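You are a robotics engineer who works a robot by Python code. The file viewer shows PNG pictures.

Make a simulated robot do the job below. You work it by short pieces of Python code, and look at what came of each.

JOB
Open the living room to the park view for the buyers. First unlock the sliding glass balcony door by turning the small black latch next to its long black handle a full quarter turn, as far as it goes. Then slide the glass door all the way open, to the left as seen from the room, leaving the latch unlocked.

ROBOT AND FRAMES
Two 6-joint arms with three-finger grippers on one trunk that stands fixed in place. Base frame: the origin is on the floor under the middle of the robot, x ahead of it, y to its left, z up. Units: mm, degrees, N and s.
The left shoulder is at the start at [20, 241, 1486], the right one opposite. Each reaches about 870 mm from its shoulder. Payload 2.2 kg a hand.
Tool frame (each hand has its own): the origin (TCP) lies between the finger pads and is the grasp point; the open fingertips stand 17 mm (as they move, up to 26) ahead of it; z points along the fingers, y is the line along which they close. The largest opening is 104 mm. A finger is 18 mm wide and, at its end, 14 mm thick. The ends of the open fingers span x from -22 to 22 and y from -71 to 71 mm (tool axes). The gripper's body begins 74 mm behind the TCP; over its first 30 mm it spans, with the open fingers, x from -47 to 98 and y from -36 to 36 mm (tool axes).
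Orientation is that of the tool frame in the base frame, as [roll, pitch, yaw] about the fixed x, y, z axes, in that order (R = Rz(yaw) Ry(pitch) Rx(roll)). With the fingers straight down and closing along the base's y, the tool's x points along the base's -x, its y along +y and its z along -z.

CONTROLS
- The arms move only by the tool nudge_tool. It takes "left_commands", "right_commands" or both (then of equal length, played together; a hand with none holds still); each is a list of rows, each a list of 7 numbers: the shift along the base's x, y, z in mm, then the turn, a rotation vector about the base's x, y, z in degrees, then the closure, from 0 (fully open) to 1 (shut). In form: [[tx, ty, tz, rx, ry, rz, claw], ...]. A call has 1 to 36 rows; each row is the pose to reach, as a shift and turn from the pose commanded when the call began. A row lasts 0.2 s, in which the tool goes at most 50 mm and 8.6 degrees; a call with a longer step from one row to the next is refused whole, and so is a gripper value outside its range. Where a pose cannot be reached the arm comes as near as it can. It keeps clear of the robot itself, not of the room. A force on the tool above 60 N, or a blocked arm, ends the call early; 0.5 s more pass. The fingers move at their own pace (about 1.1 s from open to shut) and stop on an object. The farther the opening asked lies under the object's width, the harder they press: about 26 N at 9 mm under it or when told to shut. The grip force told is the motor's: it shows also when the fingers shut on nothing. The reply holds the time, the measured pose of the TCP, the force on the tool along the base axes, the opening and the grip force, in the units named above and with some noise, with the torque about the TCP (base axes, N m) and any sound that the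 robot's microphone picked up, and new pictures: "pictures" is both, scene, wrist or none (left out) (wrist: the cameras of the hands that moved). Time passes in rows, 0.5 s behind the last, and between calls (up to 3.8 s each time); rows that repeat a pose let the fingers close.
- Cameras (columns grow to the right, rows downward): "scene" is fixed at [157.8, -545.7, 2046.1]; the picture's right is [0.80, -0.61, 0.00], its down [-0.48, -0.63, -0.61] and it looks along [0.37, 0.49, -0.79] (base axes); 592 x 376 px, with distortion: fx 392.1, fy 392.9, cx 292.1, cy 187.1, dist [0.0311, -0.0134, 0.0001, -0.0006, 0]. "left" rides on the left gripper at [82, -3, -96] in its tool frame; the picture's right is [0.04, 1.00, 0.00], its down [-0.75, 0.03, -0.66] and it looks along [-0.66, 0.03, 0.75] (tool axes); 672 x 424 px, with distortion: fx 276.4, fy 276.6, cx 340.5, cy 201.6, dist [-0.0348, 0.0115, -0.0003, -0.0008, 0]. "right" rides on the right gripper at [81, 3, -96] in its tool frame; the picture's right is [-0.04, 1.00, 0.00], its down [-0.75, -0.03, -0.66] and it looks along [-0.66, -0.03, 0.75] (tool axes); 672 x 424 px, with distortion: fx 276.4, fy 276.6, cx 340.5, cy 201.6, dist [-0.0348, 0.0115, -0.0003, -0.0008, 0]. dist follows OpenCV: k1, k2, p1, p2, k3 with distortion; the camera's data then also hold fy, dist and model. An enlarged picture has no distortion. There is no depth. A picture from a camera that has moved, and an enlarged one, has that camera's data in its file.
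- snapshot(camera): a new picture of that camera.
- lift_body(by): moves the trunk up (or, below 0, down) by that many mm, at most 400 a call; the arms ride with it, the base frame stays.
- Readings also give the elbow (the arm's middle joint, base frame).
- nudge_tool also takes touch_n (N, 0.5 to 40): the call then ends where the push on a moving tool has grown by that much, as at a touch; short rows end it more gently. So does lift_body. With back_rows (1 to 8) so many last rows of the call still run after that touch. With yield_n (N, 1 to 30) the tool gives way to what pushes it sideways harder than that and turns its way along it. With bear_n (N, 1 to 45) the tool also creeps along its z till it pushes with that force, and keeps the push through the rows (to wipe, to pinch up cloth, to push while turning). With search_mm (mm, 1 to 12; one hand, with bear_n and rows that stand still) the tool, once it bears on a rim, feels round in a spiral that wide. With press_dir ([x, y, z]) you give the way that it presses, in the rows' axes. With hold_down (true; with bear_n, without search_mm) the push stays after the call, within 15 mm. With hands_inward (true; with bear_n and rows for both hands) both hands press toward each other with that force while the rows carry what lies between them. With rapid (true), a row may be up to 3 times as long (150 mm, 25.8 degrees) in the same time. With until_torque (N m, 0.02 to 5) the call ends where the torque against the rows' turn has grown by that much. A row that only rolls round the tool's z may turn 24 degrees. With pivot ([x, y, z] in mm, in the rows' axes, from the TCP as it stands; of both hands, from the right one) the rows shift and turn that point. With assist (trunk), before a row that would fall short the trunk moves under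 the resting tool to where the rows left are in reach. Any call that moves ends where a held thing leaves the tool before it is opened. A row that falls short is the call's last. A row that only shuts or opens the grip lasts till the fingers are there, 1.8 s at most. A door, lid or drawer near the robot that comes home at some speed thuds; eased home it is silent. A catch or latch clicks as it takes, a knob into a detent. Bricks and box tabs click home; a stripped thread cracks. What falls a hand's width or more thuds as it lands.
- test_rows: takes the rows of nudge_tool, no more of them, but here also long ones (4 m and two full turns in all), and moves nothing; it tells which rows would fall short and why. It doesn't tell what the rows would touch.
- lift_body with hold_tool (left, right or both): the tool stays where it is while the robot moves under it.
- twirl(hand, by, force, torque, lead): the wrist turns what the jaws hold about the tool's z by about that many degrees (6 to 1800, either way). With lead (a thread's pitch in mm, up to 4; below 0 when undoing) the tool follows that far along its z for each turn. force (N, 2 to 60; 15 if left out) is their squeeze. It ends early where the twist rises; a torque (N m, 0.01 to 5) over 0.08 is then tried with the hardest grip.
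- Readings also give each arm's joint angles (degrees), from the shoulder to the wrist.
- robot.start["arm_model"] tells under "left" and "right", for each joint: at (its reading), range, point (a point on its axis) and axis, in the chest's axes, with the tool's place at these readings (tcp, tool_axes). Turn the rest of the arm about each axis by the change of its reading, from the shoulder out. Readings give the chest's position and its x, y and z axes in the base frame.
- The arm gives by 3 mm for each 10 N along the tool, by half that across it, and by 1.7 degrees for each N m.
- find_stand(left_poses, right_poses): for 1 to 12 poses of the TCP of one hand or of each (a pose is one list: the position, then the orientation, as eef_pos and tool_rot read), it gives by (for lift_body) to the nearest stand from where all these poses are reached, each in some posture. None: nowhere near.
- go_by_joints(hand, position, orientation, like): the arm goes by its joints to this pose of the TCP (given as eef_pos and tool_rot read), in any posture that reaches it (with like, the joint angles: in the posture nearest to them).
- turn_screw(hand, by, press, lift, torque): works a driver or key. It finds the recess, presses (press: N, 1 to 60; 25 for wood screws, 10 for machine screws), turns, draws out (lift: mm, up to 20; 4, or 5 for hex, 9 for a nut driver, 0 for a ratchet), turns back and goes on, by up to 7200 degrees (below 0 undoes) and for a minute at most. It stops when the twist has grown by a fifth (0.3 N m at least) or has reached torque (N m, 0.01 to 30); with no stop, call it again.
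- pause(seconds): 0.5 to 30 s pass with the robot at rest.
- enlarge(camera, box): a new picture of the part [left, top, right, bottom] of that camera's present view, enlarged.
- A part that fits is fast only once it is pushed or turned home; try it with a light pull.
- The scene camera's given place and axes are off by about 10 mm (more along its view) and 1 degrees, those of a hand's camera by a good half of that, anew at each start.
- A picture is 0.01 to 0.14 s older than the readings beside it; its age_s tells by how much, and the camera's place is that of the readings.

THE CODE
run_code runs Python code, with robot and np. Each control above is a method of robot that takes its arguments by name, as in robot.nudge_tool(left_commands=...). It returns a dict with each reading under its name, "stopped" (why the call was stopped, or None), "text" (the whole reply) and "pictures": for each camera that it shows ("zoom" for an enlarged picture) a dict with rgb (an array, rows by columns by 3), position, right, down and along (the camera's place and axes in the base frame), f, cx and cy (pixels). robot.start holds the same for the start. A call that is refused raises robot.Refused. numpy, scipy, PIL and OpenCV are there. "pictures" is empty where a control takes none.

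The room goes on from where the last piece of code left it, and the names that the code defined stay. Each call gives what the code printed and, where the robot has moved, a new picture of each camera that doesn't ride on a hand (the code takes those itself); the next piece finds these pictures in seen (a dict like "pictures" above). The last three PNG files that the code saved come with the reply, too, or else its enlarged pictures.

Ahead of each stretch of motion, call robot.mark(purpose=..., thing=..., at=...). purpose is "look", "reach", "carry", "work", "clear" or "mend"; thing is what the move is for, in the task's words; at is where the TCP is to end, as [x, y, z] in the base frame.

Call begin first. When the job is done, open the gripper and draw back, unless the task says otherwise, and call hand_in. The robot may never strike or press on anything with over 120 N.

Request:
begin()

```text
The code runs in /workdir/runs/start0.
time: 0.0
left_eef_pos: [365.0, 366.1, 1277.8]
left_tool_rot: [-179.9, 0.0, 179.9]
left_wrist_force: [-0.2, -0.7, 1.0]
left_torque: [0.03, 0.02, 0.02]
left_grip_width: 103.7
left_grasp_force: 0.0
left_joint angles: [-24.4, 139.5, 0.0, 123.5, 120.6, -43.3, 31.4]
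left_elbow: [157.1, 464.8, 1712.4]
right_eef_pos: [456.4, -414.0, 1279.1]
right_tool_rot: [180.0, -0.1, -179.9]
right_wrist_force: [-0.3, -0.4, -0.9]
right_torque: [0.0, 0.03, 0.01]
right_grip_width: 104.0
right_grasp_force: 0.0
right_joint angles: [-36.3, 146.6, 0.0, 100.5, 141.3, -45.2, 8.1]
right_elbow: [216.9, -428.3, 1700.4]
trunk travel left (down, up): [-678.0, 64.0]
chest position: [-0.2, -0.8, 1486.0]
chest axes: [[1.0, -0.0002, -0.0013], [0.0002, 1.0, 0.0], [0.0013, 0.0, 1.0]]
at 0 s; pictures: scene
```

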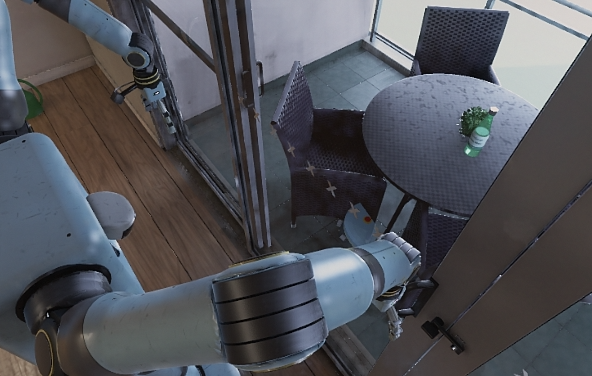

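```python
from PIL import Image
import json
print({k:(v if k not in('pictures','text') else None) for k,v in robot.start.items()})
def save(p,name,s=1):
    im=Image.fromarray(np.asarray(p['rgb']).astype(np.uint8))
    if s!=1: im=im.resize((int(im.width*s),int(im.height*s)),Image.LANCZOS)
    im.save(name)
r=robot.snapshot(camera='scene'); S0=r['pictures']['scene']; save(S0,'s.png',2)
print({k:v for k,v in S0.items() if k!='rgb'})
r=robot.snapshot(camera='left'); L0=r['pictures']['left']; save(L0,'l.png',1.5)
print({k:v for k,v in L0.items() if k!='rgb'})
r=robot.snapshot(camera='right'); R0=r['pictures']['right']; save(R0,'r.png',1.5)
print({k:v for k,v in R0.items() if k!='rgb'})
```

```text
{'stopped': None, 'text': None, 'time': 0.0, 'left_eef_pos': [365.0, 366.1, 1277.8], 'left_tool_rot': [-179.9, 0.0, 179.9], 'left_wrist_force': [-0.2, -0.7, 1.0], 'left_torque': [0.03, 0.02, 0.02], 'left_grip_width': 103.7, 'left_grasp_force': 0.0, 'left_joint angles': [-24.4, 139.5, 0.0, 123.5, 120.6, -43.3, 31.4], 'left_elbow': [157.1, 464.8, 1712.4], 'right_eef_pos': [456.4, -414.0, 1279.1], 'right_tool_rot': [180.0, -0.1, -179.9], 'right_wrist_force': [-0.3, -0.4, -0.9], 'right_torque': [0.0, 0.03, 0.01], 'right_grip_width': 104.0, 'right_grasp_force': 0.0, 'right_joint angles': [-36.3, 146.6, 0.0, 100.5, 141.3, -45.2, 8.1], 'right_elbow': [216.9, -428.3, 1700.4], 'trunk travel left (down, up)': [-678.0, 64.0], 'chest position': [-0.2, -0.8, 1486.0], 'chest axes': [[1.0, -0.0002, -0.0013], [0.0002, 1.0, 0.0], [0.0013, 0.0, 1.0]], 'pictures': None, 'arm_model': {'left': {'at': [-24.37, 139.52, 0.0, 123.51, 120.58, -43.29, 31.43], 'range': [[-66.0, 170.0], [-23.0, 147.0], [0.0, 0.0], [2.0, 144.0], [-164.0, 164.0], [-115.0, 115.0], [-172.0, 172.0]], 'point': [[19.5, 170.2, 0.3],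 [19.5, 241.2, 0.3], [51.8, 308.0, 71.6], [154.8, 464.0, 225.5], [237.5, 444.1, 162.5], [363.9, 366.9, 6.1], [364.0, 366.9, -48.9]], 'axis': [[0.0, -1.0, 0.0], [0.911, 0.0, -0.4123], [0.0, 0.0, 0.0], [-0.2677, 0.7606, -0.5915], [-0.5865, 0.3584, 0.7263], [-0.5219, -0.853, -0.0005], [-0.0022, 0.0007, 1.0]], 'slides': [False, False, False, False, False, False, False], 'tcp': [364.3, 366.8, -206.1], 'tool_axes': [[-1.0, 0.0006, -0.0022], [0.0006, 1.0, -0.0007], [0.0022, -0.0007, -1.0]]}, 'right': {'at': [-36.31, 146.6, 0.0, 100.48, 141.31, -45.15, 8.12], 'range': [[-66.0, 170.0], [-23.0, 147.0], [0.0, 0.0], [2.0, 144.0], [-164.0, 164.0], [-115.0, 115.0], [-172.0, 172.0]], 'point': [[19.5, -170.2, 0.2], [19.5, -241.2, 0.2], [70.4, -297.9, 69.5], [213.6, -430.1, 213.2], [304.1, -436.4, 158.6], [455.4, -414.9, 6.9], [455.5, -414.9, -48.1]], 'axis': [[0.0, -1.0, 0.0], [-0.8061, 0.0, 0.5918], [0.0, 0.0, 0.0], [0.3258, 0.8349, 0.4437], [0.7027, 0.1001, -0.7044], [0.1411, -0.99, 0.0001], [0.0012, 0.0001, -1.0]], 'slides': [False, False, False, False, False, False, False], 'tcp': [455.7, -414.9, -205.3], 'tool_axes': [[-1.0, 0.0002, -0.0012], [0.0002, 1.0, 0.0001], [0.0012, 0.0001, -1.0]]}}}
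{'position': array([ 157.8, -545.7, 2046.1]), 'right': array([ 0.7955, -0.606 ,  0.    ]), 'down': array([-0.4796, -0.6296, -0.6112]), 'along': array([ 0.3704,  0.4862, -0.7915]), 'f': 392.1, 'cx': 292.1, 'cy': 187.1, 'fy': 392.9, 'dist': array([ 0.0311, -0.0134,  0.0001, -0.0006,  0.    ]), 'model': 'radial', 'age_s': 0.053}
{'position': array([ 285.6,  365.3, 1377.1]), 'right': array([-3.940e-02,  9.992e-01, -7.000e-04]), 'down': array([0.7534, 0.0302, 0.6569]), 'along': array([ 0.6564,  0.0254, -0.754 ]), 'f': 276.4, 'cx': 340.5, 'cy': 201.6, 'fy': 276.6, 'dist': array([-0.0348,  0.0115, -0.0003, -0.0008,  0.    ]), 'model': 'radial', 'age_s': 0.04}
{'position': array([ 375.3, -410.6, 1375.7]), 'right': array([ 3.930e-02,  9.992e-01, -6.000e-04]), 'down': array([ 0.7535, -0.0293,  0.6569]), 'along': array([ 0.6563, -0.0264, -0.754 ]), 'f': 276.4, 'cx': 340.5, 'cy': 201.6, 'fy': 276.6, 'dist': array([-0.0348,  0.0115, -0.0003, -0.0008,  0.    ]), 'model': 'radial', 'age_s': 0.03}
at 0 s; pictures: s.png, l.png, r.png
```

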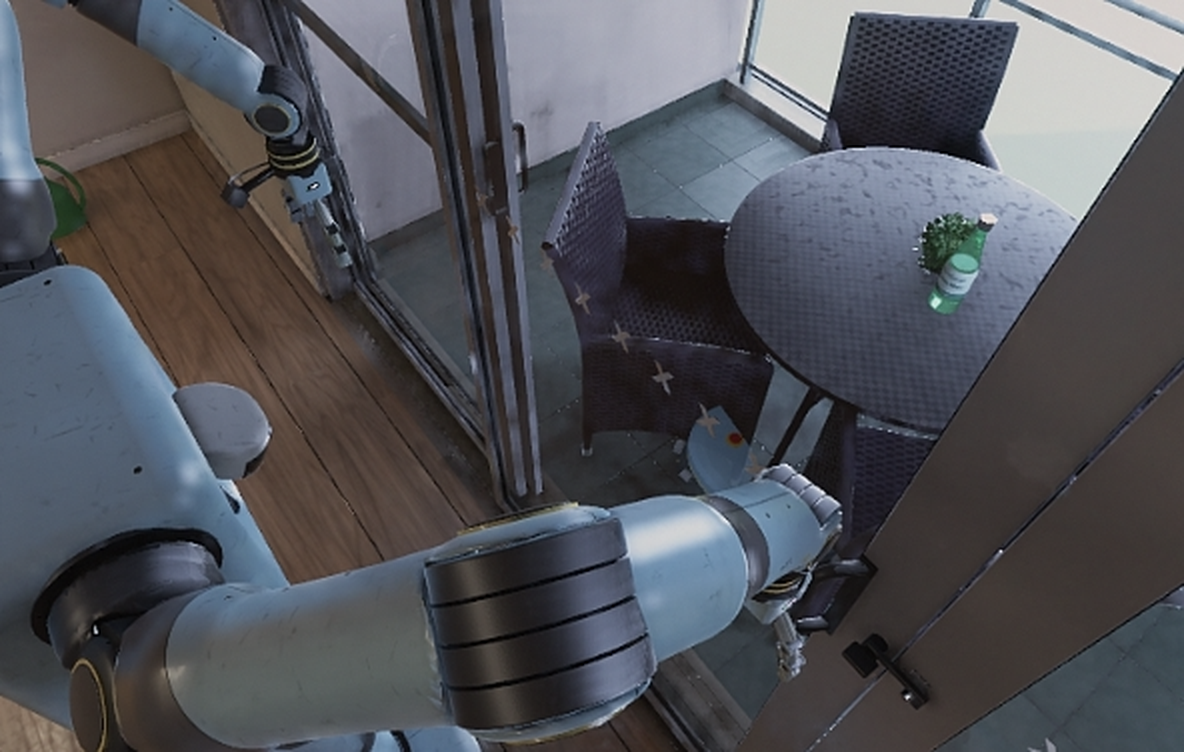

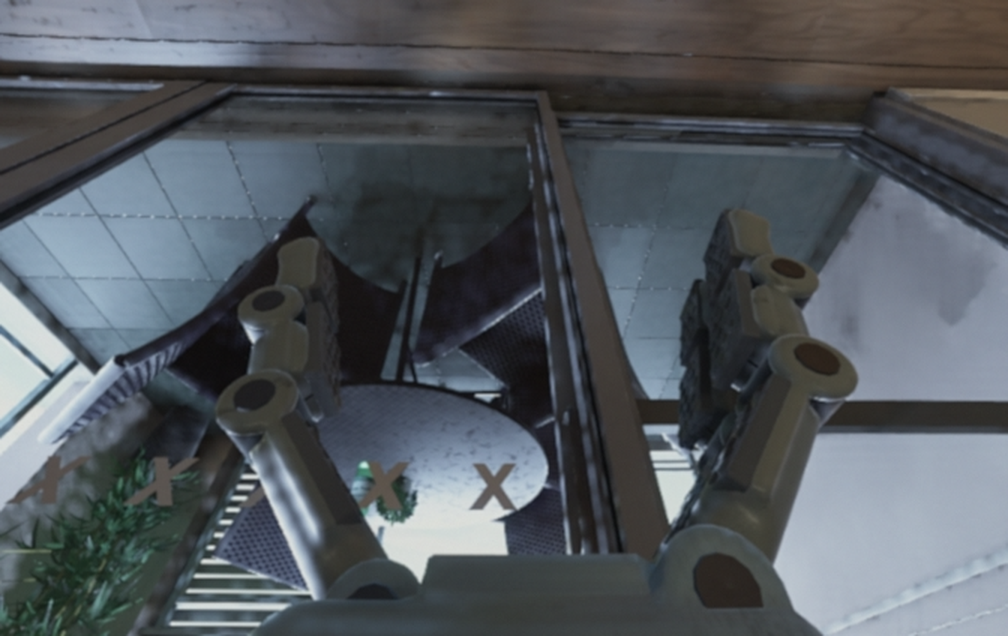

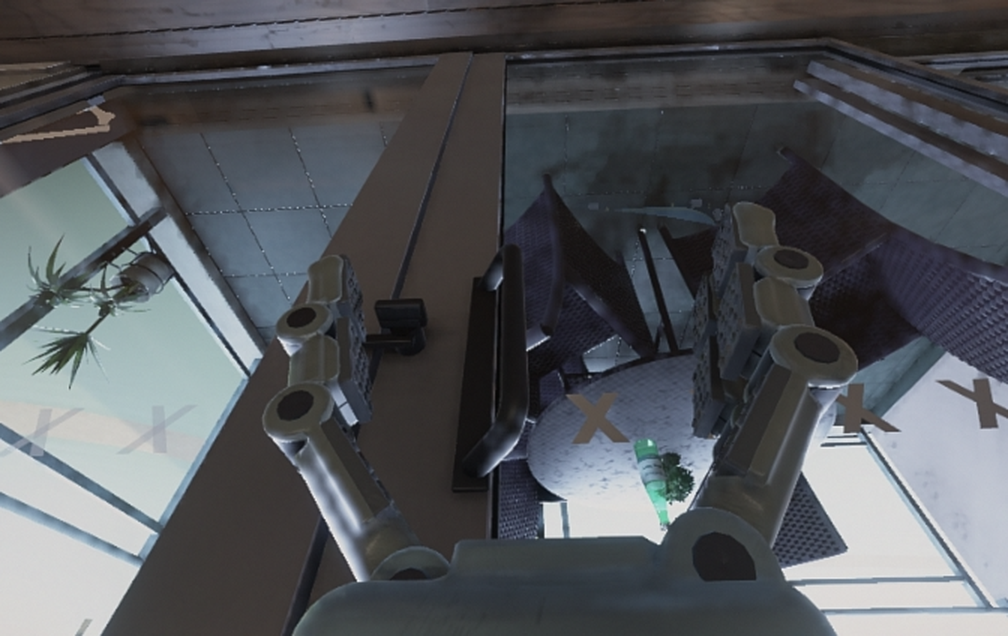

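```python
def gam(p,name,g=0.55,s=1):
    a=(np.asarray(p['rgb']).astype(float)/255)**g*255
    im=Image.fromarray(a.astype(np.uint8))
    if s!=1: im=im.resize((int(im.width*s),int(im.height*s)),Image.LANCZOS)
    im.save(name)
r=robot.enlarge(camera='scene',box=[385,265,495,365]); ZS=r['pictures']['zoom']; gam(ZS,'zs.png')
print({k:v for k,v in ZS.items() if k!='rgb'},ZS['rgb'].shape)
r=robot.enlarge(camera='right',box=[220,150,380,340]); ZR=r['pictures']['zoom']; gam(ZR,'zr.png')
print({k:v for k,v in ZR.items() if k!='rgb'},ZR['rgb'].shape)
r=robot.enlarge(camera='right',box=[225,180,305,255]); ZR2=r['pictures']['zoom']; gam(ZR2,'zr2.png')
print({k:v for k,v in ZR2.items() if k!='rgb'},ZR2['rgb'].shape)
```

```text
{'position': array([ 157.8, -545.7, 2046.1]), 'right': array([ 0.7955, -0.606 ,  0.    ]), 'down': array([-0.4796, -0.6296, -0.6112]), 'along': array([ 0.3704,  0.4862, -0.7915]), 'f': 1500.9, 'cx': -266.4, 'cy': -295.4, 'age_s': 0.053} (380, 592, 3)
{'position': array([ 375.3, -410.6, 1375.7]), 'right': array([ 3.930e-02,  9.992e-01, -6.000e-04]), 'down': array([ 0.7535, -0.0293,  0.6569]), 'along': array([ 0.6563, -0.0264, -0.754 ]), 'f': 608.1, 'cx': 426.1, 'cy': 114.1, 'age_s': 0.03} (422, 672, 3)
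{'position': array([ 375.3, -410.6, 1375.7]), 'right': array([ 3.930e-02,  9.992e-01, -6.000e-04]), 'down': array([ 0.7535, -0.0293,  0.6569]), 'along': array([ 0.6563, -0.0264, -0.754 ]), 'f': 1549.1, 'cx': 761.0, 'cy': 121.2, 'age_s': 0.03} (422, 672, 3)
at 0 s; pictures: zs.png, zr.png, zr2.png
```

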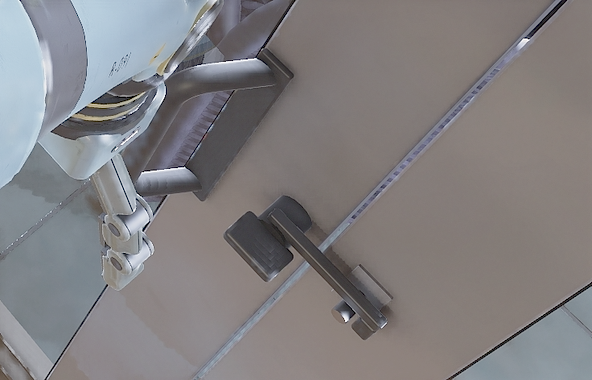

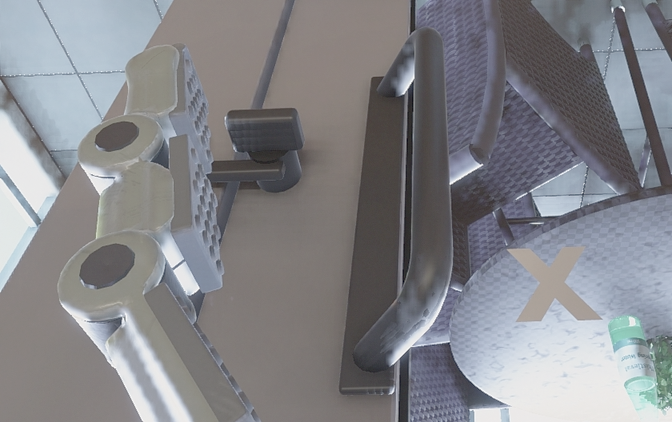

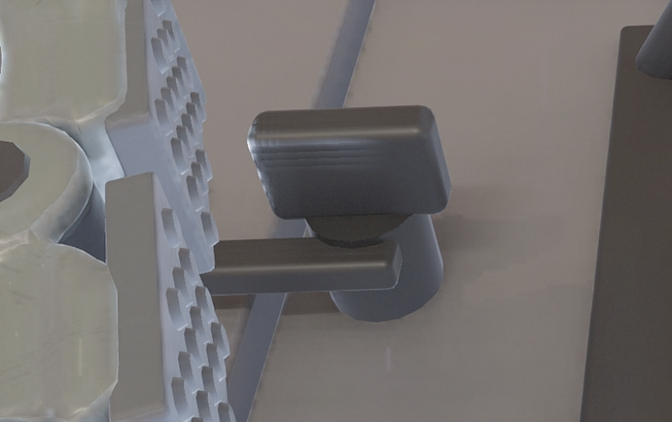

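```python
r=robot.enlarge(camera='scene',box=[412,308,474,360]); ZS2=r['pictures']['zoom']; gam(ZS2,'zs2.png',0.5,2)
print({k:v for k,v in ZS2.items() if k!='rgb'},ZS2['rgb'].shape)
gam(ZS,'zs.png',0.5,2); gam(ZR,'zr.png',0.5,2)
```

```text
{'position': array([ 157.8, -545.7, 2046.1]), 'right': array([ 0.7955, -0.606 ,  0.    ]), 'down': array([-0.4796, -0.6296, -0.6112]), 'along': array([ 0.3704,  0.4862, -0.7915]), 'f': 2885.8, 'cx': -806.9, 'cy': -880.9, 'age_s': 0.053} (380, 592, 3)
at 0 s; pictures: zs2.png, zs.png, zr.png
```

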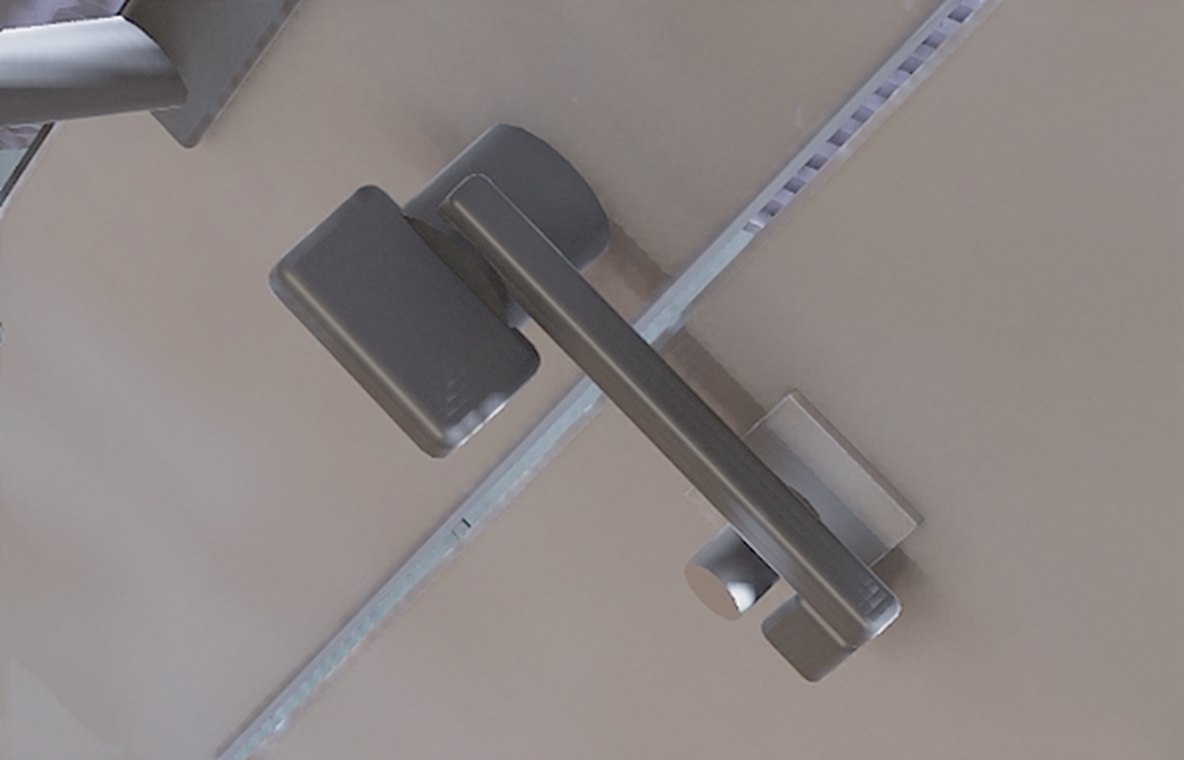

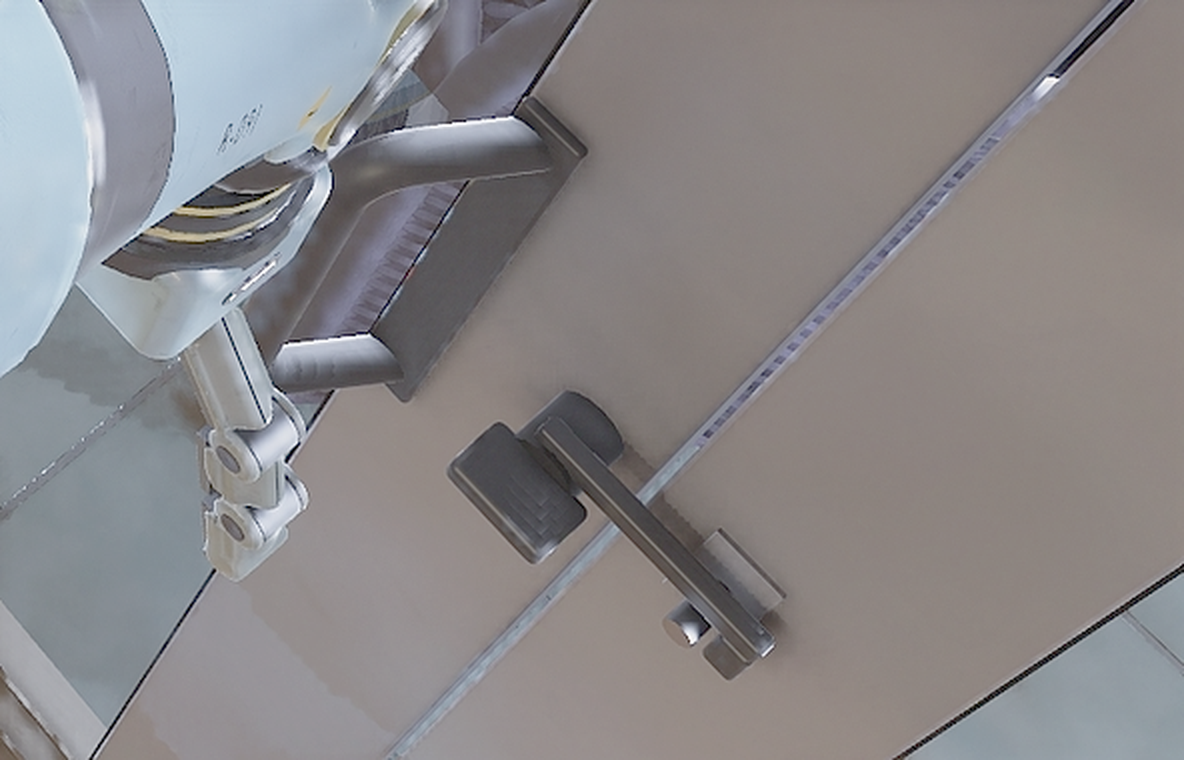

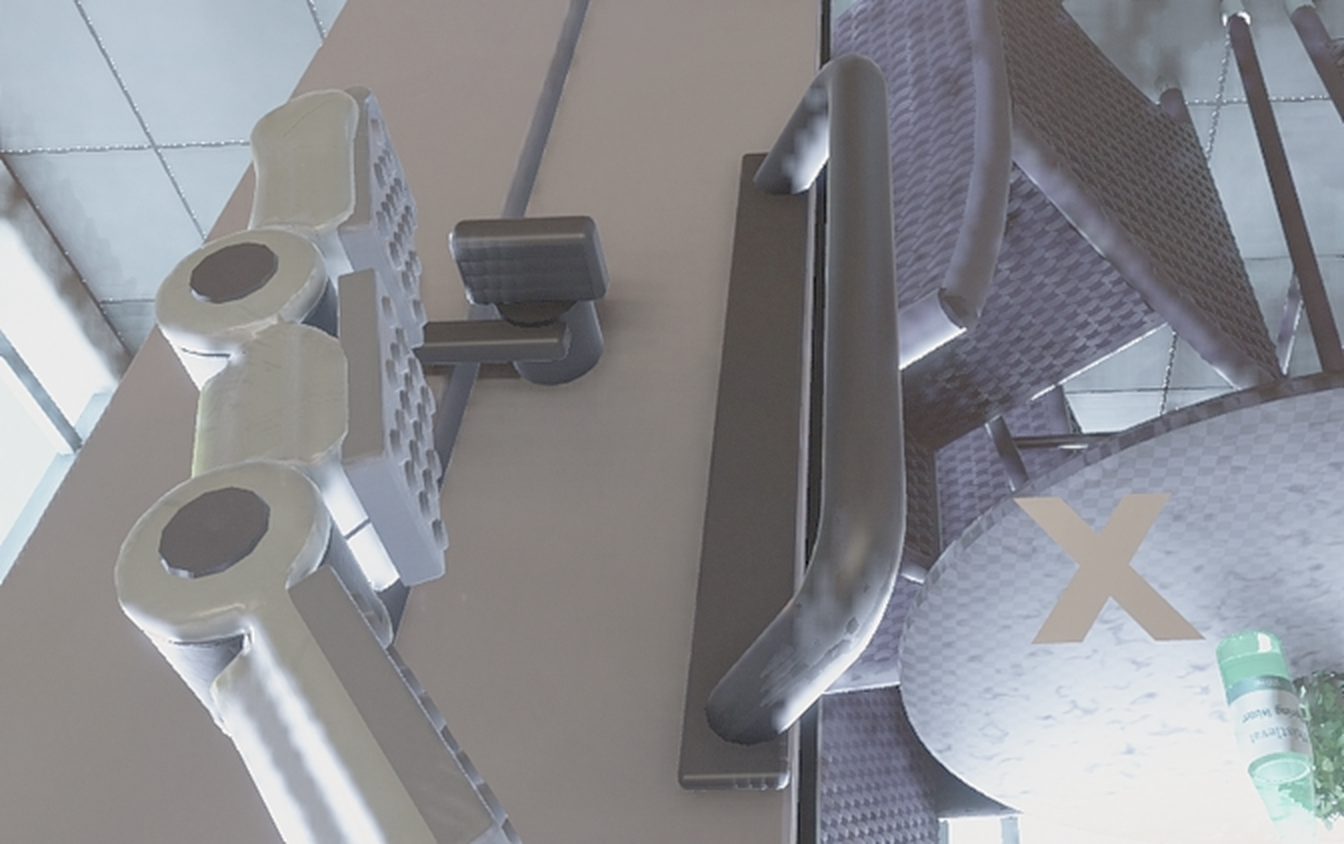

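```python
import cv2
np.set_printoptions(precision=1,suppress=True)
def ray(p,u,v,s=1):
    u=(u+0.5)/s-0.5; v=(v+0.5)/s-0.5
    if 'dist' in p:
        K=np.array([[p['f'],0,p['cx']],[0,p['fy'],p['cy']],[0,0,1]])
        x,y=cv2.undistortPoints(np.array([[[u,v]]],float),K,np.array(p['dist']))[0,0]
    else:
        x=(u-p['cx'])/p['f']; y=(v-p['cy'])/p['f']
    d=np.array(p['along'])+x*np.array(p['right'])+y*np.array(p['down'])
    return np.array(p['position'],float),d/np.linalg.norm(d)
def tri(*rays):
    A=np.zeros((3,3));b=np.zeros(3)
    for o,d in rays:
        M=np.eye(3)-np.outer(d,d);A+=M;b+=M@o
    X=np.linalg.solve(A,b)
    return X,[round(float(np.linalg.norm(np.cross(X-o,d))),1) for o,d in rays]
def hit(r,ax,val):
    o,d=r; return o+d*(val-o[ax])/d[ax]
def proj(p,X):
    d=np.array(X,float)-p['position']
    c=np.array([d@p['right'],d@p['down'],d@p['along']])
    if 'dist' in p:
        K=np.array([[p['f'],0,p['cx']],[0,p['fy'],p['cy']],[0,0,1]])
        return cv2.projectPoints(c[None],np.zeros(3),np.zeros(3),K,np.array(p['dist']))[0][0,0]
    return np.array([p['cx']+p['f']*c[0]/c[2],p['cy']+p['f']*c[1]/c[2]])
print('paddle front top left',tri(ray(ZS2,283,275,2),ray(ZR2,424,132)))
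print('paddle front top right',tri(ray(ZS2,447,440,2),ray(ZR2,256,138)))
print('paddle back top left',tri(ray(ZS2,370,186,2),ray(ZR2,445,210)))
print('paddle back top right',tri(ray(ZS2,540,358,2),ray(ZR2,277,217)))
print('bar left end',tri(ray(ZS2,480,176,2),ray(ZR2,395,288)))
print('plate top right',tri(ray(ZS,587,152,2),ray(ZR,682,788,2)))
print('plate top left',tri(ray(ZS,531,96,2),ray(ZR,786,788,2)))
print('plate bot right',tri(ray(ZS,403,402,2),ray(ZR,745,155,2)))
print('floor line right cam',[hit(ray(R0,u,v,1.5),2,0) for u,v in [(440,55),(472,53),(505,53),(825,38),(110,75)]])
print('floor line left cam',[hit(ray(L0,u,v,1.5),2,0) for u,v in [(168,82),(210,82),(235,85),(547,90),(555,113),(862,124),(880,90)]])
```

```text
paddle front top left (array([ 572.3, -486.2, 1147.3]), [2.2, 2.2])
paddle front top right (array([ 572.4, -518.7, 1148.1]), [1.5, 1.5])
paddle back top left (array([ 592.7, -485.3, 1148.7]), [1.9, 1.9])
paddle back top right (array([ 592.3, -519.1, 1149.9]), [1.6, 1.6])
bar left end (array([ 601.3, -495.1, 1161.8]), [2.2, 2.2])
plate top right (array([ 612.4, -456.4, 1267.1]), [3.1, 3.1])
plate top left (array([ 612.4, -436. , 1267.6]), [3.1, 3.1])
plate bot right (array([ 614.1, -456.2, 1062. ]), [1.3, 1.3])
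floor line right cam [array([ 608.1, -627.6,    0. ]), array([ 606.9, -533.8,    0. ]), array([ 610.7, -437.9,    0. ]), array([601.2, 483.5,   0. ]), array([  613.3, -1635. ,     0. ])]
floor line left cam [array([ 633.3, -670.6,   -0. ]), array([ 629.4, -540.9,    0. ]), array([ 635.7, -467.2,    0. ]), array([617.5, 488.1,   0. ]), array([683.7, 519.7,   0. ]), array([ 668.2, 1525.1,    0. ]), array([ 566.5, 1521. ,    0. ])]
at 0 s; pictures: none, as the robot has not moved
```

```python
r=robot.enlarge(camera='scene',box=[100,0,300,140]); Z1=r['pictures']['zoom']; gam(Z1,'z1.png',0.6,2)
r=robot.enlarge(camera='scene',box=[130,120,310,270]); Z2=r['pictures']['zoom']; gam(Z2,'z2.png',0.6,2)
r=robot.enlarge(camera='left',box=[330,20,672,330]); Z3=r['pictures']['zoom']; gam(Z3,'z3.png',0.6,2)
```

```text
at 0 s; pictures: z1.png, z2.png, z3.png
```

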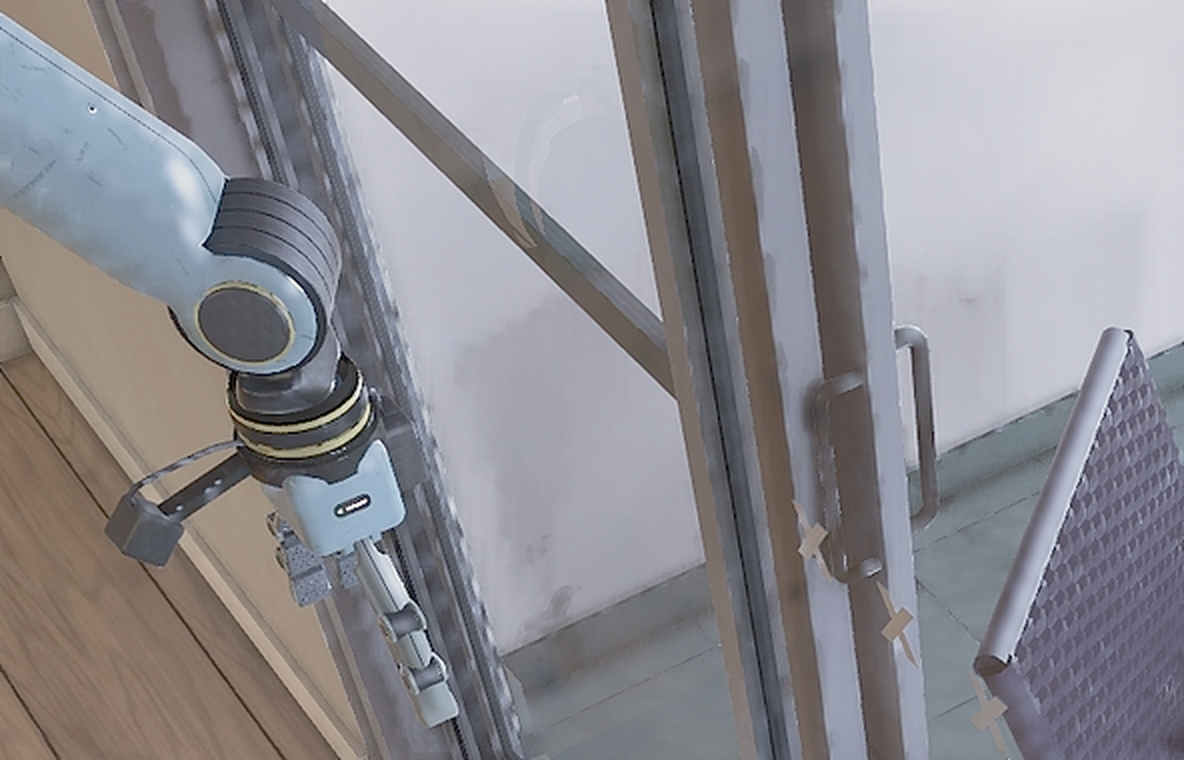

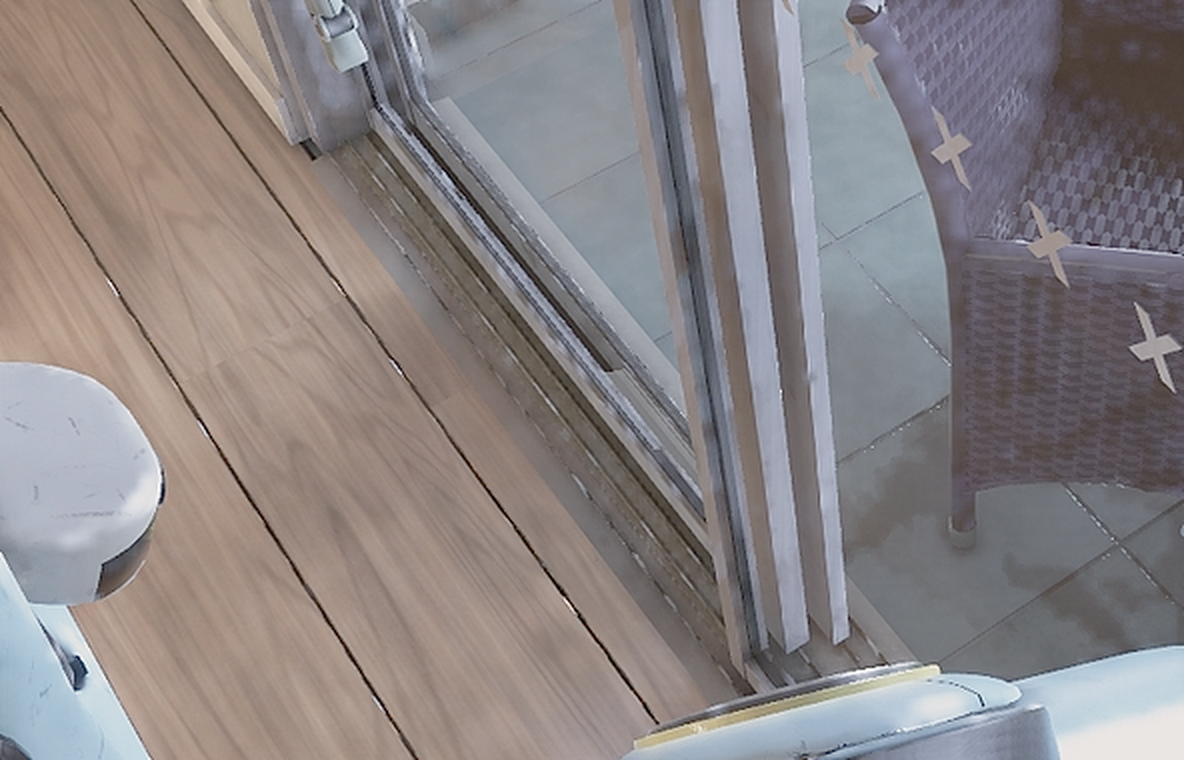

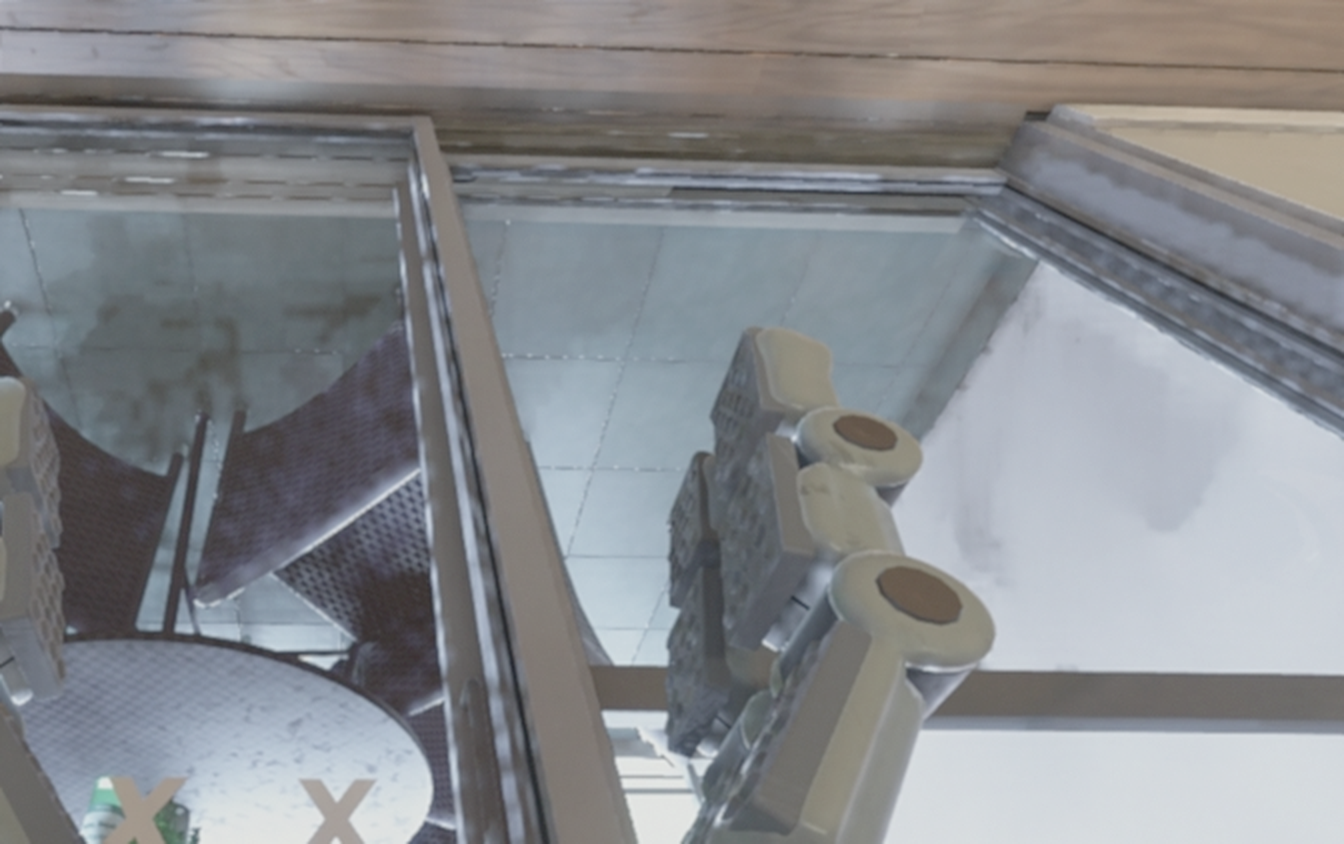

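```python
from scipy.spatial.transform import Rotation as Rot, Slerp
from scipy.optimize import least_squares
print('upper leg foot',tri(ray(ZS,530,142,2),ray(ZR,745,712,2)))
print('lower leg foot',tri(ray(ZS,385,358,2),ray(ZR,782,178,2)))
print('upper bend',tri(ray(ZS,345,185,2),ray(ZR,860,560,2)))
print('lower bend',tri(ray(ZS,255,365,2),ray(ZR,856,85,2)))
AM=robot.start['arm_model']
def fk(hand,q,chest=np.array([0,-0.8,1486.]),pts=False):
    m=AM[hand];R=np.eye(3);t=np.zeros(3);P=[]
    for i in range(7):
        a=np.array(m['axis'][i]);p=np.array(m['point'][i])
        P.append(R@p+t+chest)
        if np.linalg.norm(a)<.5: continue
        Ri=Rot.from_rotvec(a/np.linalg.norm(a)*np.radians(q[i]-m['at'][i])).as_matrix()
        t=t+R@(p-Ri@p);R=R@Ri
    X=R@np.array(m['tcp'])+t+chest; RT=R@np.array(m['tool_axes']).T
    return (X,RT,P) if pts else (X,RT)
idx=[0,1,3,4,5,6]
def ik(hand,X,R,q0,chest=np.array([0,-0.8,1486.])):
    rg=np.array(AM[hand]['range'])[idx]
    def f(v):
        q=np.zeros(7);q[idx]=v;x,r=fk(hand,q,chest)
        return np.r_[x-X,Rot.from_matrix(r@R.T).as_rotvec()*300]
    s=least_squares(f,np.clip(np.array(q0)[idx],rg[:,0]+.01,rg[:,1]-.01),bounds=(rg[:,0],rg[:,1]))
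    q=np.zeros(7);q[idx]=s.x
    return q,np.linalg.norm(s.fun)
def frame(z,x):
    z=np.array(z,float);z/=np.linalg.norm(z);x=np.array(x,float);x-=z*(x@z);x/=np.linalg.norm(x)
    return np.c_[x,np.cross(z,x),z]
def rpy(R): return Rot.from_matrix(R).as_euler('xyz',degrees=True)
def Rof(e): return Rot.from_euler('xyz',e,degrees=True).as_matrix()
def allik(hand,X,R,n=30,chest=np.array([0,-0.8,1486.])):
    rg=np.array(AM[hand]['range']);out=[]
    rs=np.random.RandomState(0)
    for k in range(n):
        q,e=ik(hand,np.array(X,float),R,rs.uniform(rg[:,0],rg[:,1]),chest)
        if e<1 and not any(np.abs(q-o).max()<3 for o in out): out.append(q)
    return out
for nm,x in [('cam right',[0,-1,0]),('cam top',[0,0,1]),('cam left',[0,1,0]),('cam below',[0,0,-1])]:
    print(nm,allik('right',[563,-502,1143],frame([1,0,0],x)))
for hand,ys in [('right',[-446,-200,0,100,200]),('left',[-200,-100,0,200,500,560])]:
    for y in ys:
        print(hand,y,allik(hand,[565,y,1165],frame([1,0,0],[0,0,-1]),15))
```

```text
upper leg foot (array([ 609.5, -443.9, 1253.6]), [2.3, 2.3])
lower leg foot (array([ 614.9, -443.8, 1073.8]), [1.3, 1.3])
upper bend (array([ 559.9, -419.8, 1251.3]), [3.3, 3.3])
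lower bend (array([ 578.4, -419.3, 1076.1]), [1.8, 1.8])
cam right [array([ -1.1,  37.7,   0. ,  80.5,   3.7,  10.4, -56. ])]
cam top [array([  -1.1,   37.7,    0. ,   80.5,    3.7,   10.4, -146. ])]
cam left [array([ -1.1,  37.7,   0. ,  80.5,   3.7,  10.4, 124. ])]
cam below [array([-1.1, 37.7,  0. , 80.5,  3.7, 10.4, 34. ])]
right -446 [array([  -2.7,   33.7,    0. ,   91.1, -126.2,   -1.8,  159.9]), array([ -2.7,  33.7,   0. ,  91.1,  54.3,   1.8, -20.6])]
right -200 [array([ -2.5,  -7.8,   0. , 101.6,   2.1,  -9.1,  -9.9])]
right 0 []
right 100 []
right 200 []
left -200 []
left -100 []
left 0 []
left 200 [array([ -2.5,  -7.5,   0. , 101.6,   2. ,  -9.1,  -9.5])]
left 500 [array([-1.7, 39.8,  0. , 84.2,  8.6,  7.2, 31.3])]
left 560 [array([ 1. , 44.3,  0. , 74.4, -2.8, 14.8, 47.1])]
at 0 s; pictures: none, as the robot has not moved
```

```python
def Rh(yaw,pitch=0):
    # fingers forward, camera below, yawed about z
    return Rot.from_euler('z',yaw,degrees=True).as_matrix()@Rot.from_euler('y',pitch,degrees=True).as_matrix()@frame([1,0,0],[0,0,-1])
for dz in [0,-150,-300]:
  for yaw in [0,15,30,40,50]:
    q=np.array([-2.5,-7.8,0,101.6,2.1,-9.1,-9.9]);last=None
    for y in range(-200,500,10):
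        q,e=ik('right',np.array([570,y,1190.]),Rh(yaw),q,np.array([0,-.8,1486.+dz]))
        if e>1:
            s=allik('right',[570,y,1190.],Rh(yaw),10,np.array([0,-.8,1486.+dz]))
            if not s: break
            q=s[0]
        last=(y,q.copy())
    print(dz,yaw,last)
for y,yaw in [(-100,0),(-50,20),(0,30),(0,40),(50,40),(100,45),(200,45),(450,45)]:
    print(y,yaw,robot.find_stand(right_poses=[[570,y,1190]+list(rpy(Rh(yaw)))])['text'])
```

```text
0 0 (-120, array([ -1.7, -23. ,   0. , 101.3,   4.2,  -9.8, -27.1]))
0 15 (-70, array([ -0.4, -21.7,   0. , 100.3,  42.9, -20.9, -63.4]))
0 30 (0, array([  3.4, -23. ,   0. ,  95. ,  54.2, -33. , -75. ]))
0 40 (40, array([  7.3, -23. ,   0. ,  90.2,  58.2, -40.6, -78.5]))
0 50 (80, array([ 12.3, -22.9,   0. ,  83.4,  61.8, -47.7, -81.6]))
-150 0 (-170, array([  7.6, -20.8,   0. , 121.7,  -4.3, -38.8, -17.3]))
-150 15 (-110, array([  8.6, -21.5,   0. , 120.1,  15.5, -44.6, -32.8]))
-150 30 (-50, array([ 11.7, -21.6,   0. , 115.5,  30.5, -52. , -43. ]))
-150 40 (-10, array([ 14.9, -21.7,   0. , 110.8,  38.7, -57.1, -48.3]))
-150 50 (30, array([ 18.8, -21.9,   0. , 104.5,  45.8, -62. , -52.9]))
-300 0 (-180, array([ 28.8, -21.2,   0. , 128.2, -11. , -65.7, -14.2]))
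-300 15 (-120, array([ 29.3, -22. ,   0. , 126.5,   3.8, -69.1, -20.5]))
-300 30 (-60, array([ 31.2, -22.1,   0. , 121.9,  18. , -72. , -25.4]))
-300 40 (-20, array([ 33.2, -22.2,   0. , 117. ,  27. , -73.5, -28.8]))
-300 50 (20, array([ 35.9, -22.5,   0. , 110.7,  35.7, -74.9, -32.6]))
solution.py:74: UserWarning: Gimbal lock detected. Setting third angle to zero since it is not possible to uniquely determine all angles.
-100 0 by: None
-50 20 by: None
0 30 by: None
0 40 by: None
50 40 by: None
100 45 by: None
200 45 by: None
450 45 by: None
at 0 s; pictures: scene
```

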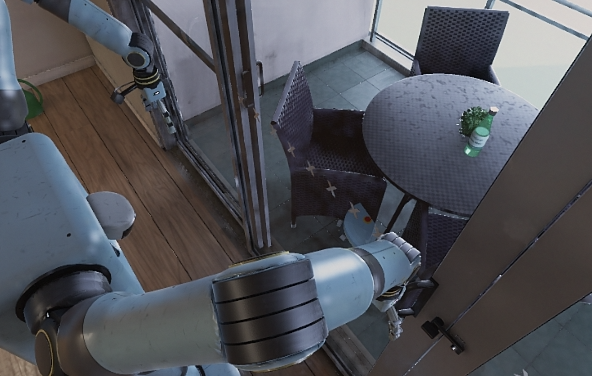

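```python
import warnings,time; warnings.filterwarnings('ignore')
t0=time.time()
def fs(hand,X,R):
    r=robot.find_stand(**{hand+'_poses':[[float(v) for v in list(X)+list(rpy(R))]]})
    return r.get('by')
for yaw in [0,20,40,60,80]:
    print(yaw,[(y,fs('right',[570,y,1190],Rh(yaw))) for y in [-420,-300,-250,-200,-150,-100,-50,0,50]],round(time.time()-t0))
```

```text
0 [(-420, 0.0), (-300, 0.0), (-250, 0.0), (-200, 0.0), (-150, None), (-100, None), (-50, None), (0, None), (50, None)] 0
20 [(-420, 0.0), (-300, 0.0), (-250, 0.0), (-200, 0.0), (-150, 0.0), (-100, -600.0), (-50, None), (0, None), (50, None)] 1
40 [(-420, -100.0), (-300, 0.0), (-250, 0.0), (-200, 0.0), (-150, 0.0), (-100, 0.0), (-50, -400.0), (0, None), (50, None)] 1
60 [(-420, -300.0), (-300, -200.0), (-250, -100.0), (-200, -100.0), (-150, -100.0), (-100, 0.0), (-50, 0.0), (0, 0.0), (50, -600.0)] 2
80 [(-420, -300.0), (-300, -300.0), (-250, -400.0), (-200, -300.0), (-150, -200.0), (-100, -200.0), (-50, -200.0), (0, -200.0), (50, -200.0)] 2
at 0 s; pictures: scene
```

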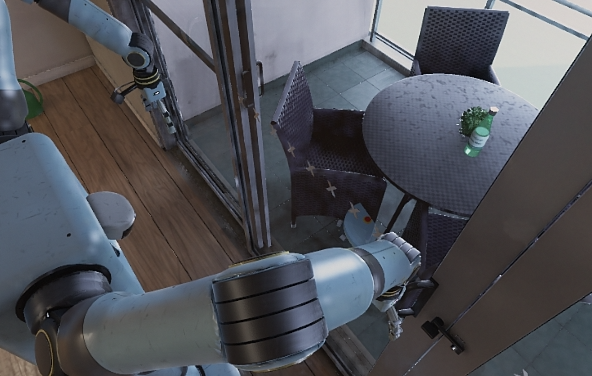

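```python
ST=robot.start
cur={h:(np.array(ST[h+'_eef_pos']),Rof(ST[h+'_tool_rot'])) for h in('left','right')}
def rows(hand,poses):
    X0,R0_=cur[hand]
    return [[float(v) for v in np.r_[np.array(X)-X0,Rot.from_matrix(R@R0_.T).as_rotvec(degrees=True),c]] for X,R,c in poses]
for yaw in [30,45,55]:
  for z in [1130,1210]:
    ys=list(range(-160,101,10))
    P=[([480,-470,1200],Rh(0,45),0),([570,-420,z],Rh(0),0),([570,-300,z],Rh(yaw/2),0)]+[([570,y,z],Rh(yaw),0) for y in ys]
    r=robot.test_rows(right_commands=rows('right',P))
    print(yaw,z,r['text'])
print(r.keys())
```

```text
30 1130 right hand would fall short: row 2, 3, 4, 5, 6, 7, 8, 9, 10, 11, 12, 13, 14, 15, 16, 17, 18, 19, 20, 21, 22, 23, 24, 25, 26, 27, 28, 29, 30 (row 2: joint 1 at its end (1 is at the shoulder); short by 63.0 mm and 23.0 degrees; no clear posture reaches the last pose from here; with assist the robot looks for a place from which the rows are in reach)
30 1210 right hand would fall short: row 2, 3, 4, 5, 6, 7, 8, 9, 10, 11, 12, 13, 14, 15, 16, 17, 18, 19, 20, 21, 22, 23, 24, 25, 26, 27, 28, 29, 30 (row 2: joint 1 at its end (1 is at the shoulder); short by 26.0 mm and 12.0 degrees; no clear posture reaches the last pose from here; with assist the robot looks for a place from which the rows are in reach)
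45 1130 right hand would fall short: row 2, 3, 4, 5, 6, 7, 8, 9, 10, 11, 12, 13, 14, 15, 16, 17, 18, 19, 20, 21, 22, 23, 24, 25, 26, 27, 28, 29, 30 (row 2: joint 1 at its end (1 is at the shoulder); short by 63.0 mm and 23.0 degrees; no clear posture reaches the last pose from here; with assist the robot looks for a place from which the rows are in reach)
45 1210 right hand would fall short: row 2, 3, 4, 5, 6, 7, 8, 9, 10, 11, 12, 13, 14, 15, 16, 17, 18, 19, 20, 21, 22, 23, 24, 25, 26, 27, 28, 29, 30 (row 2: joint 1 at its end (1 is at the shoulder); short by 26.0 mm and 12.0 degrees; no clear posture reaches the last pose from here; with assist the robot looks for a place from which the rows are in reach)
55 1130 right hand would fall short: row 2, 3, 4, 5, 6, 7, 8, 9, 10, 11, 12, 13, 14, 15, 16, 17, 18, 19, 20, 21, 22, 23, 24, 25, 26, 27, 28, 29, 30 (row 2: joint 1 at its end (1 is at the shoulder); short by 63.0 mm and 23.0 degrees; no clear posture reaches the last pose from here; with assist the robot looks for a place from which the rows are in reach)
55 1210 right hand would fall short: row 2, 3, 4, 5, 6, 7, 8, 9, 10, 11, 12, 13, 14, 15, 16, 17, 18, 19, 20, 21, 22, 23, 24, 25, 26, 27, 28, 29, 30 (row 2: joint 1 at its end (1 is at the shoulder); short by 26.0 mm and 12.0 degrees; no clear posture reaches the last pose from here; with assist the robot looks for a place from which the rows are in reach)
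dict_keys(['stopped', 'text', 'right hand would fall short', 'pictures'])
at 0 s; pictures: scene
```

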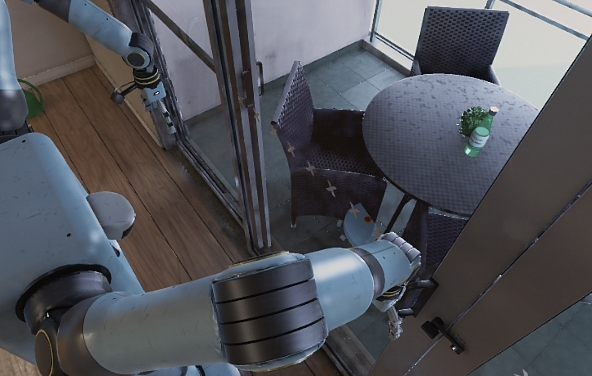

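```python
HP=np.array([[sx*22,sy*71,26] for sx in(-1,1) for sy in(-1,1)]+[[x,sy*36,z] for x in(-47,105) for sy in(-1,1) for z in(-74,-120)])
def jpath(hand,q0,q1,n=11):
    X0=fk(hand,q0)[0];X1=fk(hand,q1)[0];u=(X1-X0)/np.linalg.norm(X1-X0)
    for s in np.linspace(0,1,n):
        q=np.array(q0)*(1-s)+np.array(q1)*s
        X,R,P=fk(hand,q,pts=True)
        print(round(s,1),X,'dev',round(np.linalg.norm(np.cross(X-X0,u))),'maxx',round((HP@R.T+X)[:,0].max()),'elbow',P[3],'wrist',P[5])
qR0=ST['right_joint angles'];qL0=ST['left_joint angles']
for nm,x in [('cam right',[0,-1,0]),('cam left',[0,1,0])]:
    s=allik('right',[480,-502,1143],frame([1,0,0],x));print(nm,s)
    for q in s: jpath('right',qR0,q)
```

```text
cam right [array([-19.5,  47.2,   0. ,  93.5,  55.3,  17.3, -98.6]), array([ -19.5,   47.2,    0. ,   93.4, -124.7,  -17.3,   81.5])]
0.0 [ 455.4 -415.7 1280.7] dev 0 maxx 502 elbow [ 213.6 -430.9 1699.2] wrist [ 455.3 -415.6 1492.9]
0.1 [ 472.2 -452.  1270.8] dev 28 maxx 512 elbow [ 186.3 -477.5 1674.4] wrist [ 437.6 -461.2 1479.9]
0.2 [ 485.  -484.4 1259.1] dev 51 maxx 537 elbow [ 156.5 -517.1 1642. ] wrist [ 416.6 -501.1 1459.3]
0.3 [ 493.9 -511.8 1246. ] dev 68 maxx 556 elbow [ 125.7 -548.4 1602.7] wrist [ 393.6 -534.1 1431.6]
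0.4 [ 499.2 -533.5 1231.4] dev 79 maxx 566 elbow [  95.  -570.5 1557.7] wrist [ 369.8 -558.9 1397.8]
0.5 [ 501.  -548.5 1215.8] dev 82 maxx 568 elbow [  65.6 -582.7 1508.4] wrist [ 346.4 -574.5 1358.8]
0.6 [ 500.  -556.  1199.6] dev 79 maxx 563 elbow [  38.7 -584.7 1456.4] wrist [ 324.4 -580.4 1316.2]
0.7 [ 496.7 -555.5 1183.2] dev 69 maxx 552 elbow [  15.2 -576.4 1403.4] wrist [ 304.8 -576.  1271.5]
0.8 [ 491.8 -546.4 1167.7] dev 52 maxx 537 elbow [  -4.3 -558.1 1351.1] wrist [ 288.4 -561.3 1226.5]
0.9 [ 486.  -528.6 1153.9] dev 29 maxx 522 elbow [ -19.3 -530.2 1301.4] wrist [ 276.  -536.4 1183. ]
1.0 [ 480. -502. 1143.] dev 0 maxx 506 elbow [ -29.5 -493.7 1256.1] wrist [ 267.8 -502.  1143. ]
0.0 [ 455.4 -415.7 1280.7] dev 0 maxx 502 elbow [ 213.6 -430.9 1699.2] wrist [ 455.3 -415.6 1492.9]
0.1 [ 470.3 -497.  1273.4] dev 65 maxx 508 elbow [ 186.3 -477.5 1674.4] wrist [ 437.6 -461.2 1479.9]
0.2 [ 486.9 -564.8 1269.5] dev 122 maxx 524 elbow [ 156.5 -517.1 1642. ] wrist [ 416.6 -501.1 1459.4]
0.3 [ 501.5 -615.9 1268.3] dev 165 maxx 542 elbow [ 125.7 -548.4 1602.7] wrist [ 393.7 -534.1 1431.7]
0.4 [ 511.2 -648.4 1267.3] dev 193 maxx 552 elbow [  95.  -570.5 1557.7] wrist [ 369.9 -558.9 1397.8]
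0.5 [ 514.8 -661.9 1263.8] dev 203 maxx 554 elbow [  65.7 -582.7 1508.4] wrist [ 346.4 -574.5 1358.9]
0.6 [ 512.5 -657.  1254.7] dev 194 maxx 549 elbow [  38.8 -584.7 1456.4] wrist [ 324.4 -580.4 1316.3]
0.7 [ 505.7 -635.6 1238.1] dev 166 maxx 539 elbow [  15.2 -576.4 1403.4] wrist [ 304.8 -576.  1271.6]
0.8 [ 496.6 -600.5 1213.1] dev 122 maxx 527 elbow [  -4.3 -558.1 1351.2] wrist [ 288.5 -561.3 1226.6]
0.9 [ 487.4 -554.8 1180.7] dev 65 maxx 515 elbow [ -19.3 -530.3 1301.5] wrist [ 276.  -536.4 1183.1]
1.0 [ 480. -502. 1143.] dev 0 maxx 506 elbow [ -29.5 -493.8 1256.1] wrist [ 267.8 -502.  1143. ]
cam left [array([ -19.5,   47.2,    0. ,   93.5, -124.7,  -17.3,  -98.6]), array([-19.5,  47.2,   0. ,  93.5,  55.4,  17.3,  81.4])]
0.0 [ 455.4 -415.7 1280.7] dev 0 maxx 502 elbow [ 213.6 -430.9 1699.2] wrist [ 455.3 -415.6 1492.9]
0.1 [ 470.3 -497.  1273.4] dev 65 maxx 521 elbow [ 186.3 -477.5 1674.4] wrist [ 437.6 -461.2 1479.9]
0.2 [ 486.9 -564.8 1269.5] dev 122 maxx 556 elbow [ 156.5 -517.1 1642. ] wrist [ 416.6 -501.1 1459.4]
0.3 [ 501.5 -615.9 1268.3] dev 165 maxx 578 elbow [ 125.7 -548.4 1602.7] wrist [ 393.7 -534.1 1431.7]
0.4 [ 511.2 -648.4 1267.3] dev 193 maxx 583 elbow [  95.  -570.5 1557.7] wrist [ 369.9 -558.8 1397.8]
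0.5 [ 514.8 -661.8 1263.7] dev 203 maxx 580 elbow [  65.7 -582.7 1508.4] wrist [ 346.4 -574.5 1358.9]
0.6 [ 512.5 -656.9 1254.7] dev 194 maxx 570 elbow [  38.8 -584.7 1456.4] wrist [ 324.4 -580.4 1316.3]
0.7 [ 505.7 -635.6 1238. ] dev 166 maxx 552 elbow [  15.2 -576.5 1403.4] wrist [ 304.8 -576.  1271.6]
0.8 [ 496.6 -600.4 1213.1] dev 122 maxx 533 elbow [  -4.3 -558.1 1351.2] wrist [ 288.5 -561.2 1226.6]
0.9 [ 487.4 -554.8 1180.6] dev 65 maxx 517 elbow [ -19.3 -530.3 1301.5] wrist [ 276.  -536.4 1183.1]
1.0 [ 480. -502. 1143.] dev 0 maxx 506 elbow [ -29.5 -493.8 1256.2] wrist [ 267.8 -502.  1143. ]
0.0 [ 455.4 -415.7 1280.7] dev 0 maxx 502 elbow [ 213.6 -430.9 1699.2] wrist [ 455.3 -415.6 1492.9]
0.1 [ 472.2 -452.  1270.8] dev 28 maxx 511 elbow [ 186.3 -477.5 1674.4] wrist [ 437.6 -461.2 1479.9]
0.2 [ 485.  -484.4 1259.1] dev 51 maxx 531 elbow [ 156.5 -517.1 1642. ] wrist [ 416.6 -501.1 1459.3]
0.3 [ 493.9 -511.8 1246. ] dev 68 maxx 548 elbow [ 125.7 -548.4 1602.7] wrist [ 393.6 -534.  1431.6]
0.4 [ 499.1 -533.4 1231.4] dev 79 maxx 558 elbow [  95.  -570.5 1557.7] wrist [ 369.8 -558.8 1397.8]
0.5 [ 501.  -548.4 1215.8] dev 82 maxx 561 elbow [  65.6 -582.7 1508.4] wrist [ 346.4 -574.5 1358.8]
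0.6 [ 499.9 -556.  1199.5] dev 79 maxx 558 elbow [  38.7 -584.7 1456.4] wrist [ 324.4 -580.3 1316.2]
0.7 [ 496.6 -555.5 1183.2] dev 69 maxx 550 elbow [  15.2 -576.4 1403.4] wrist [ 304.8 -575.9 1271.5]
0.8 [ 491.8 -546.4 1167.6] dev 52 maxx 537 elbow [  -4.3 -558.1 1351.1] wrist [ 288.4 -561.2 1226.5]
0.9 [ 486.  -528.5 1153.8] dev 29 maxx 522 elbow [ -19.3 -530.3 1301.5] wrist [ 276.  -536.4 1183. ]
1.0 [ 480. -502. 1143.] dev 0 maxx 506 elbow [ -29.5 -493.8 1256.1] wrist [ 267.8 -502.  1143. ]
at 0 s; pictures: none, as the robot has not moved
```

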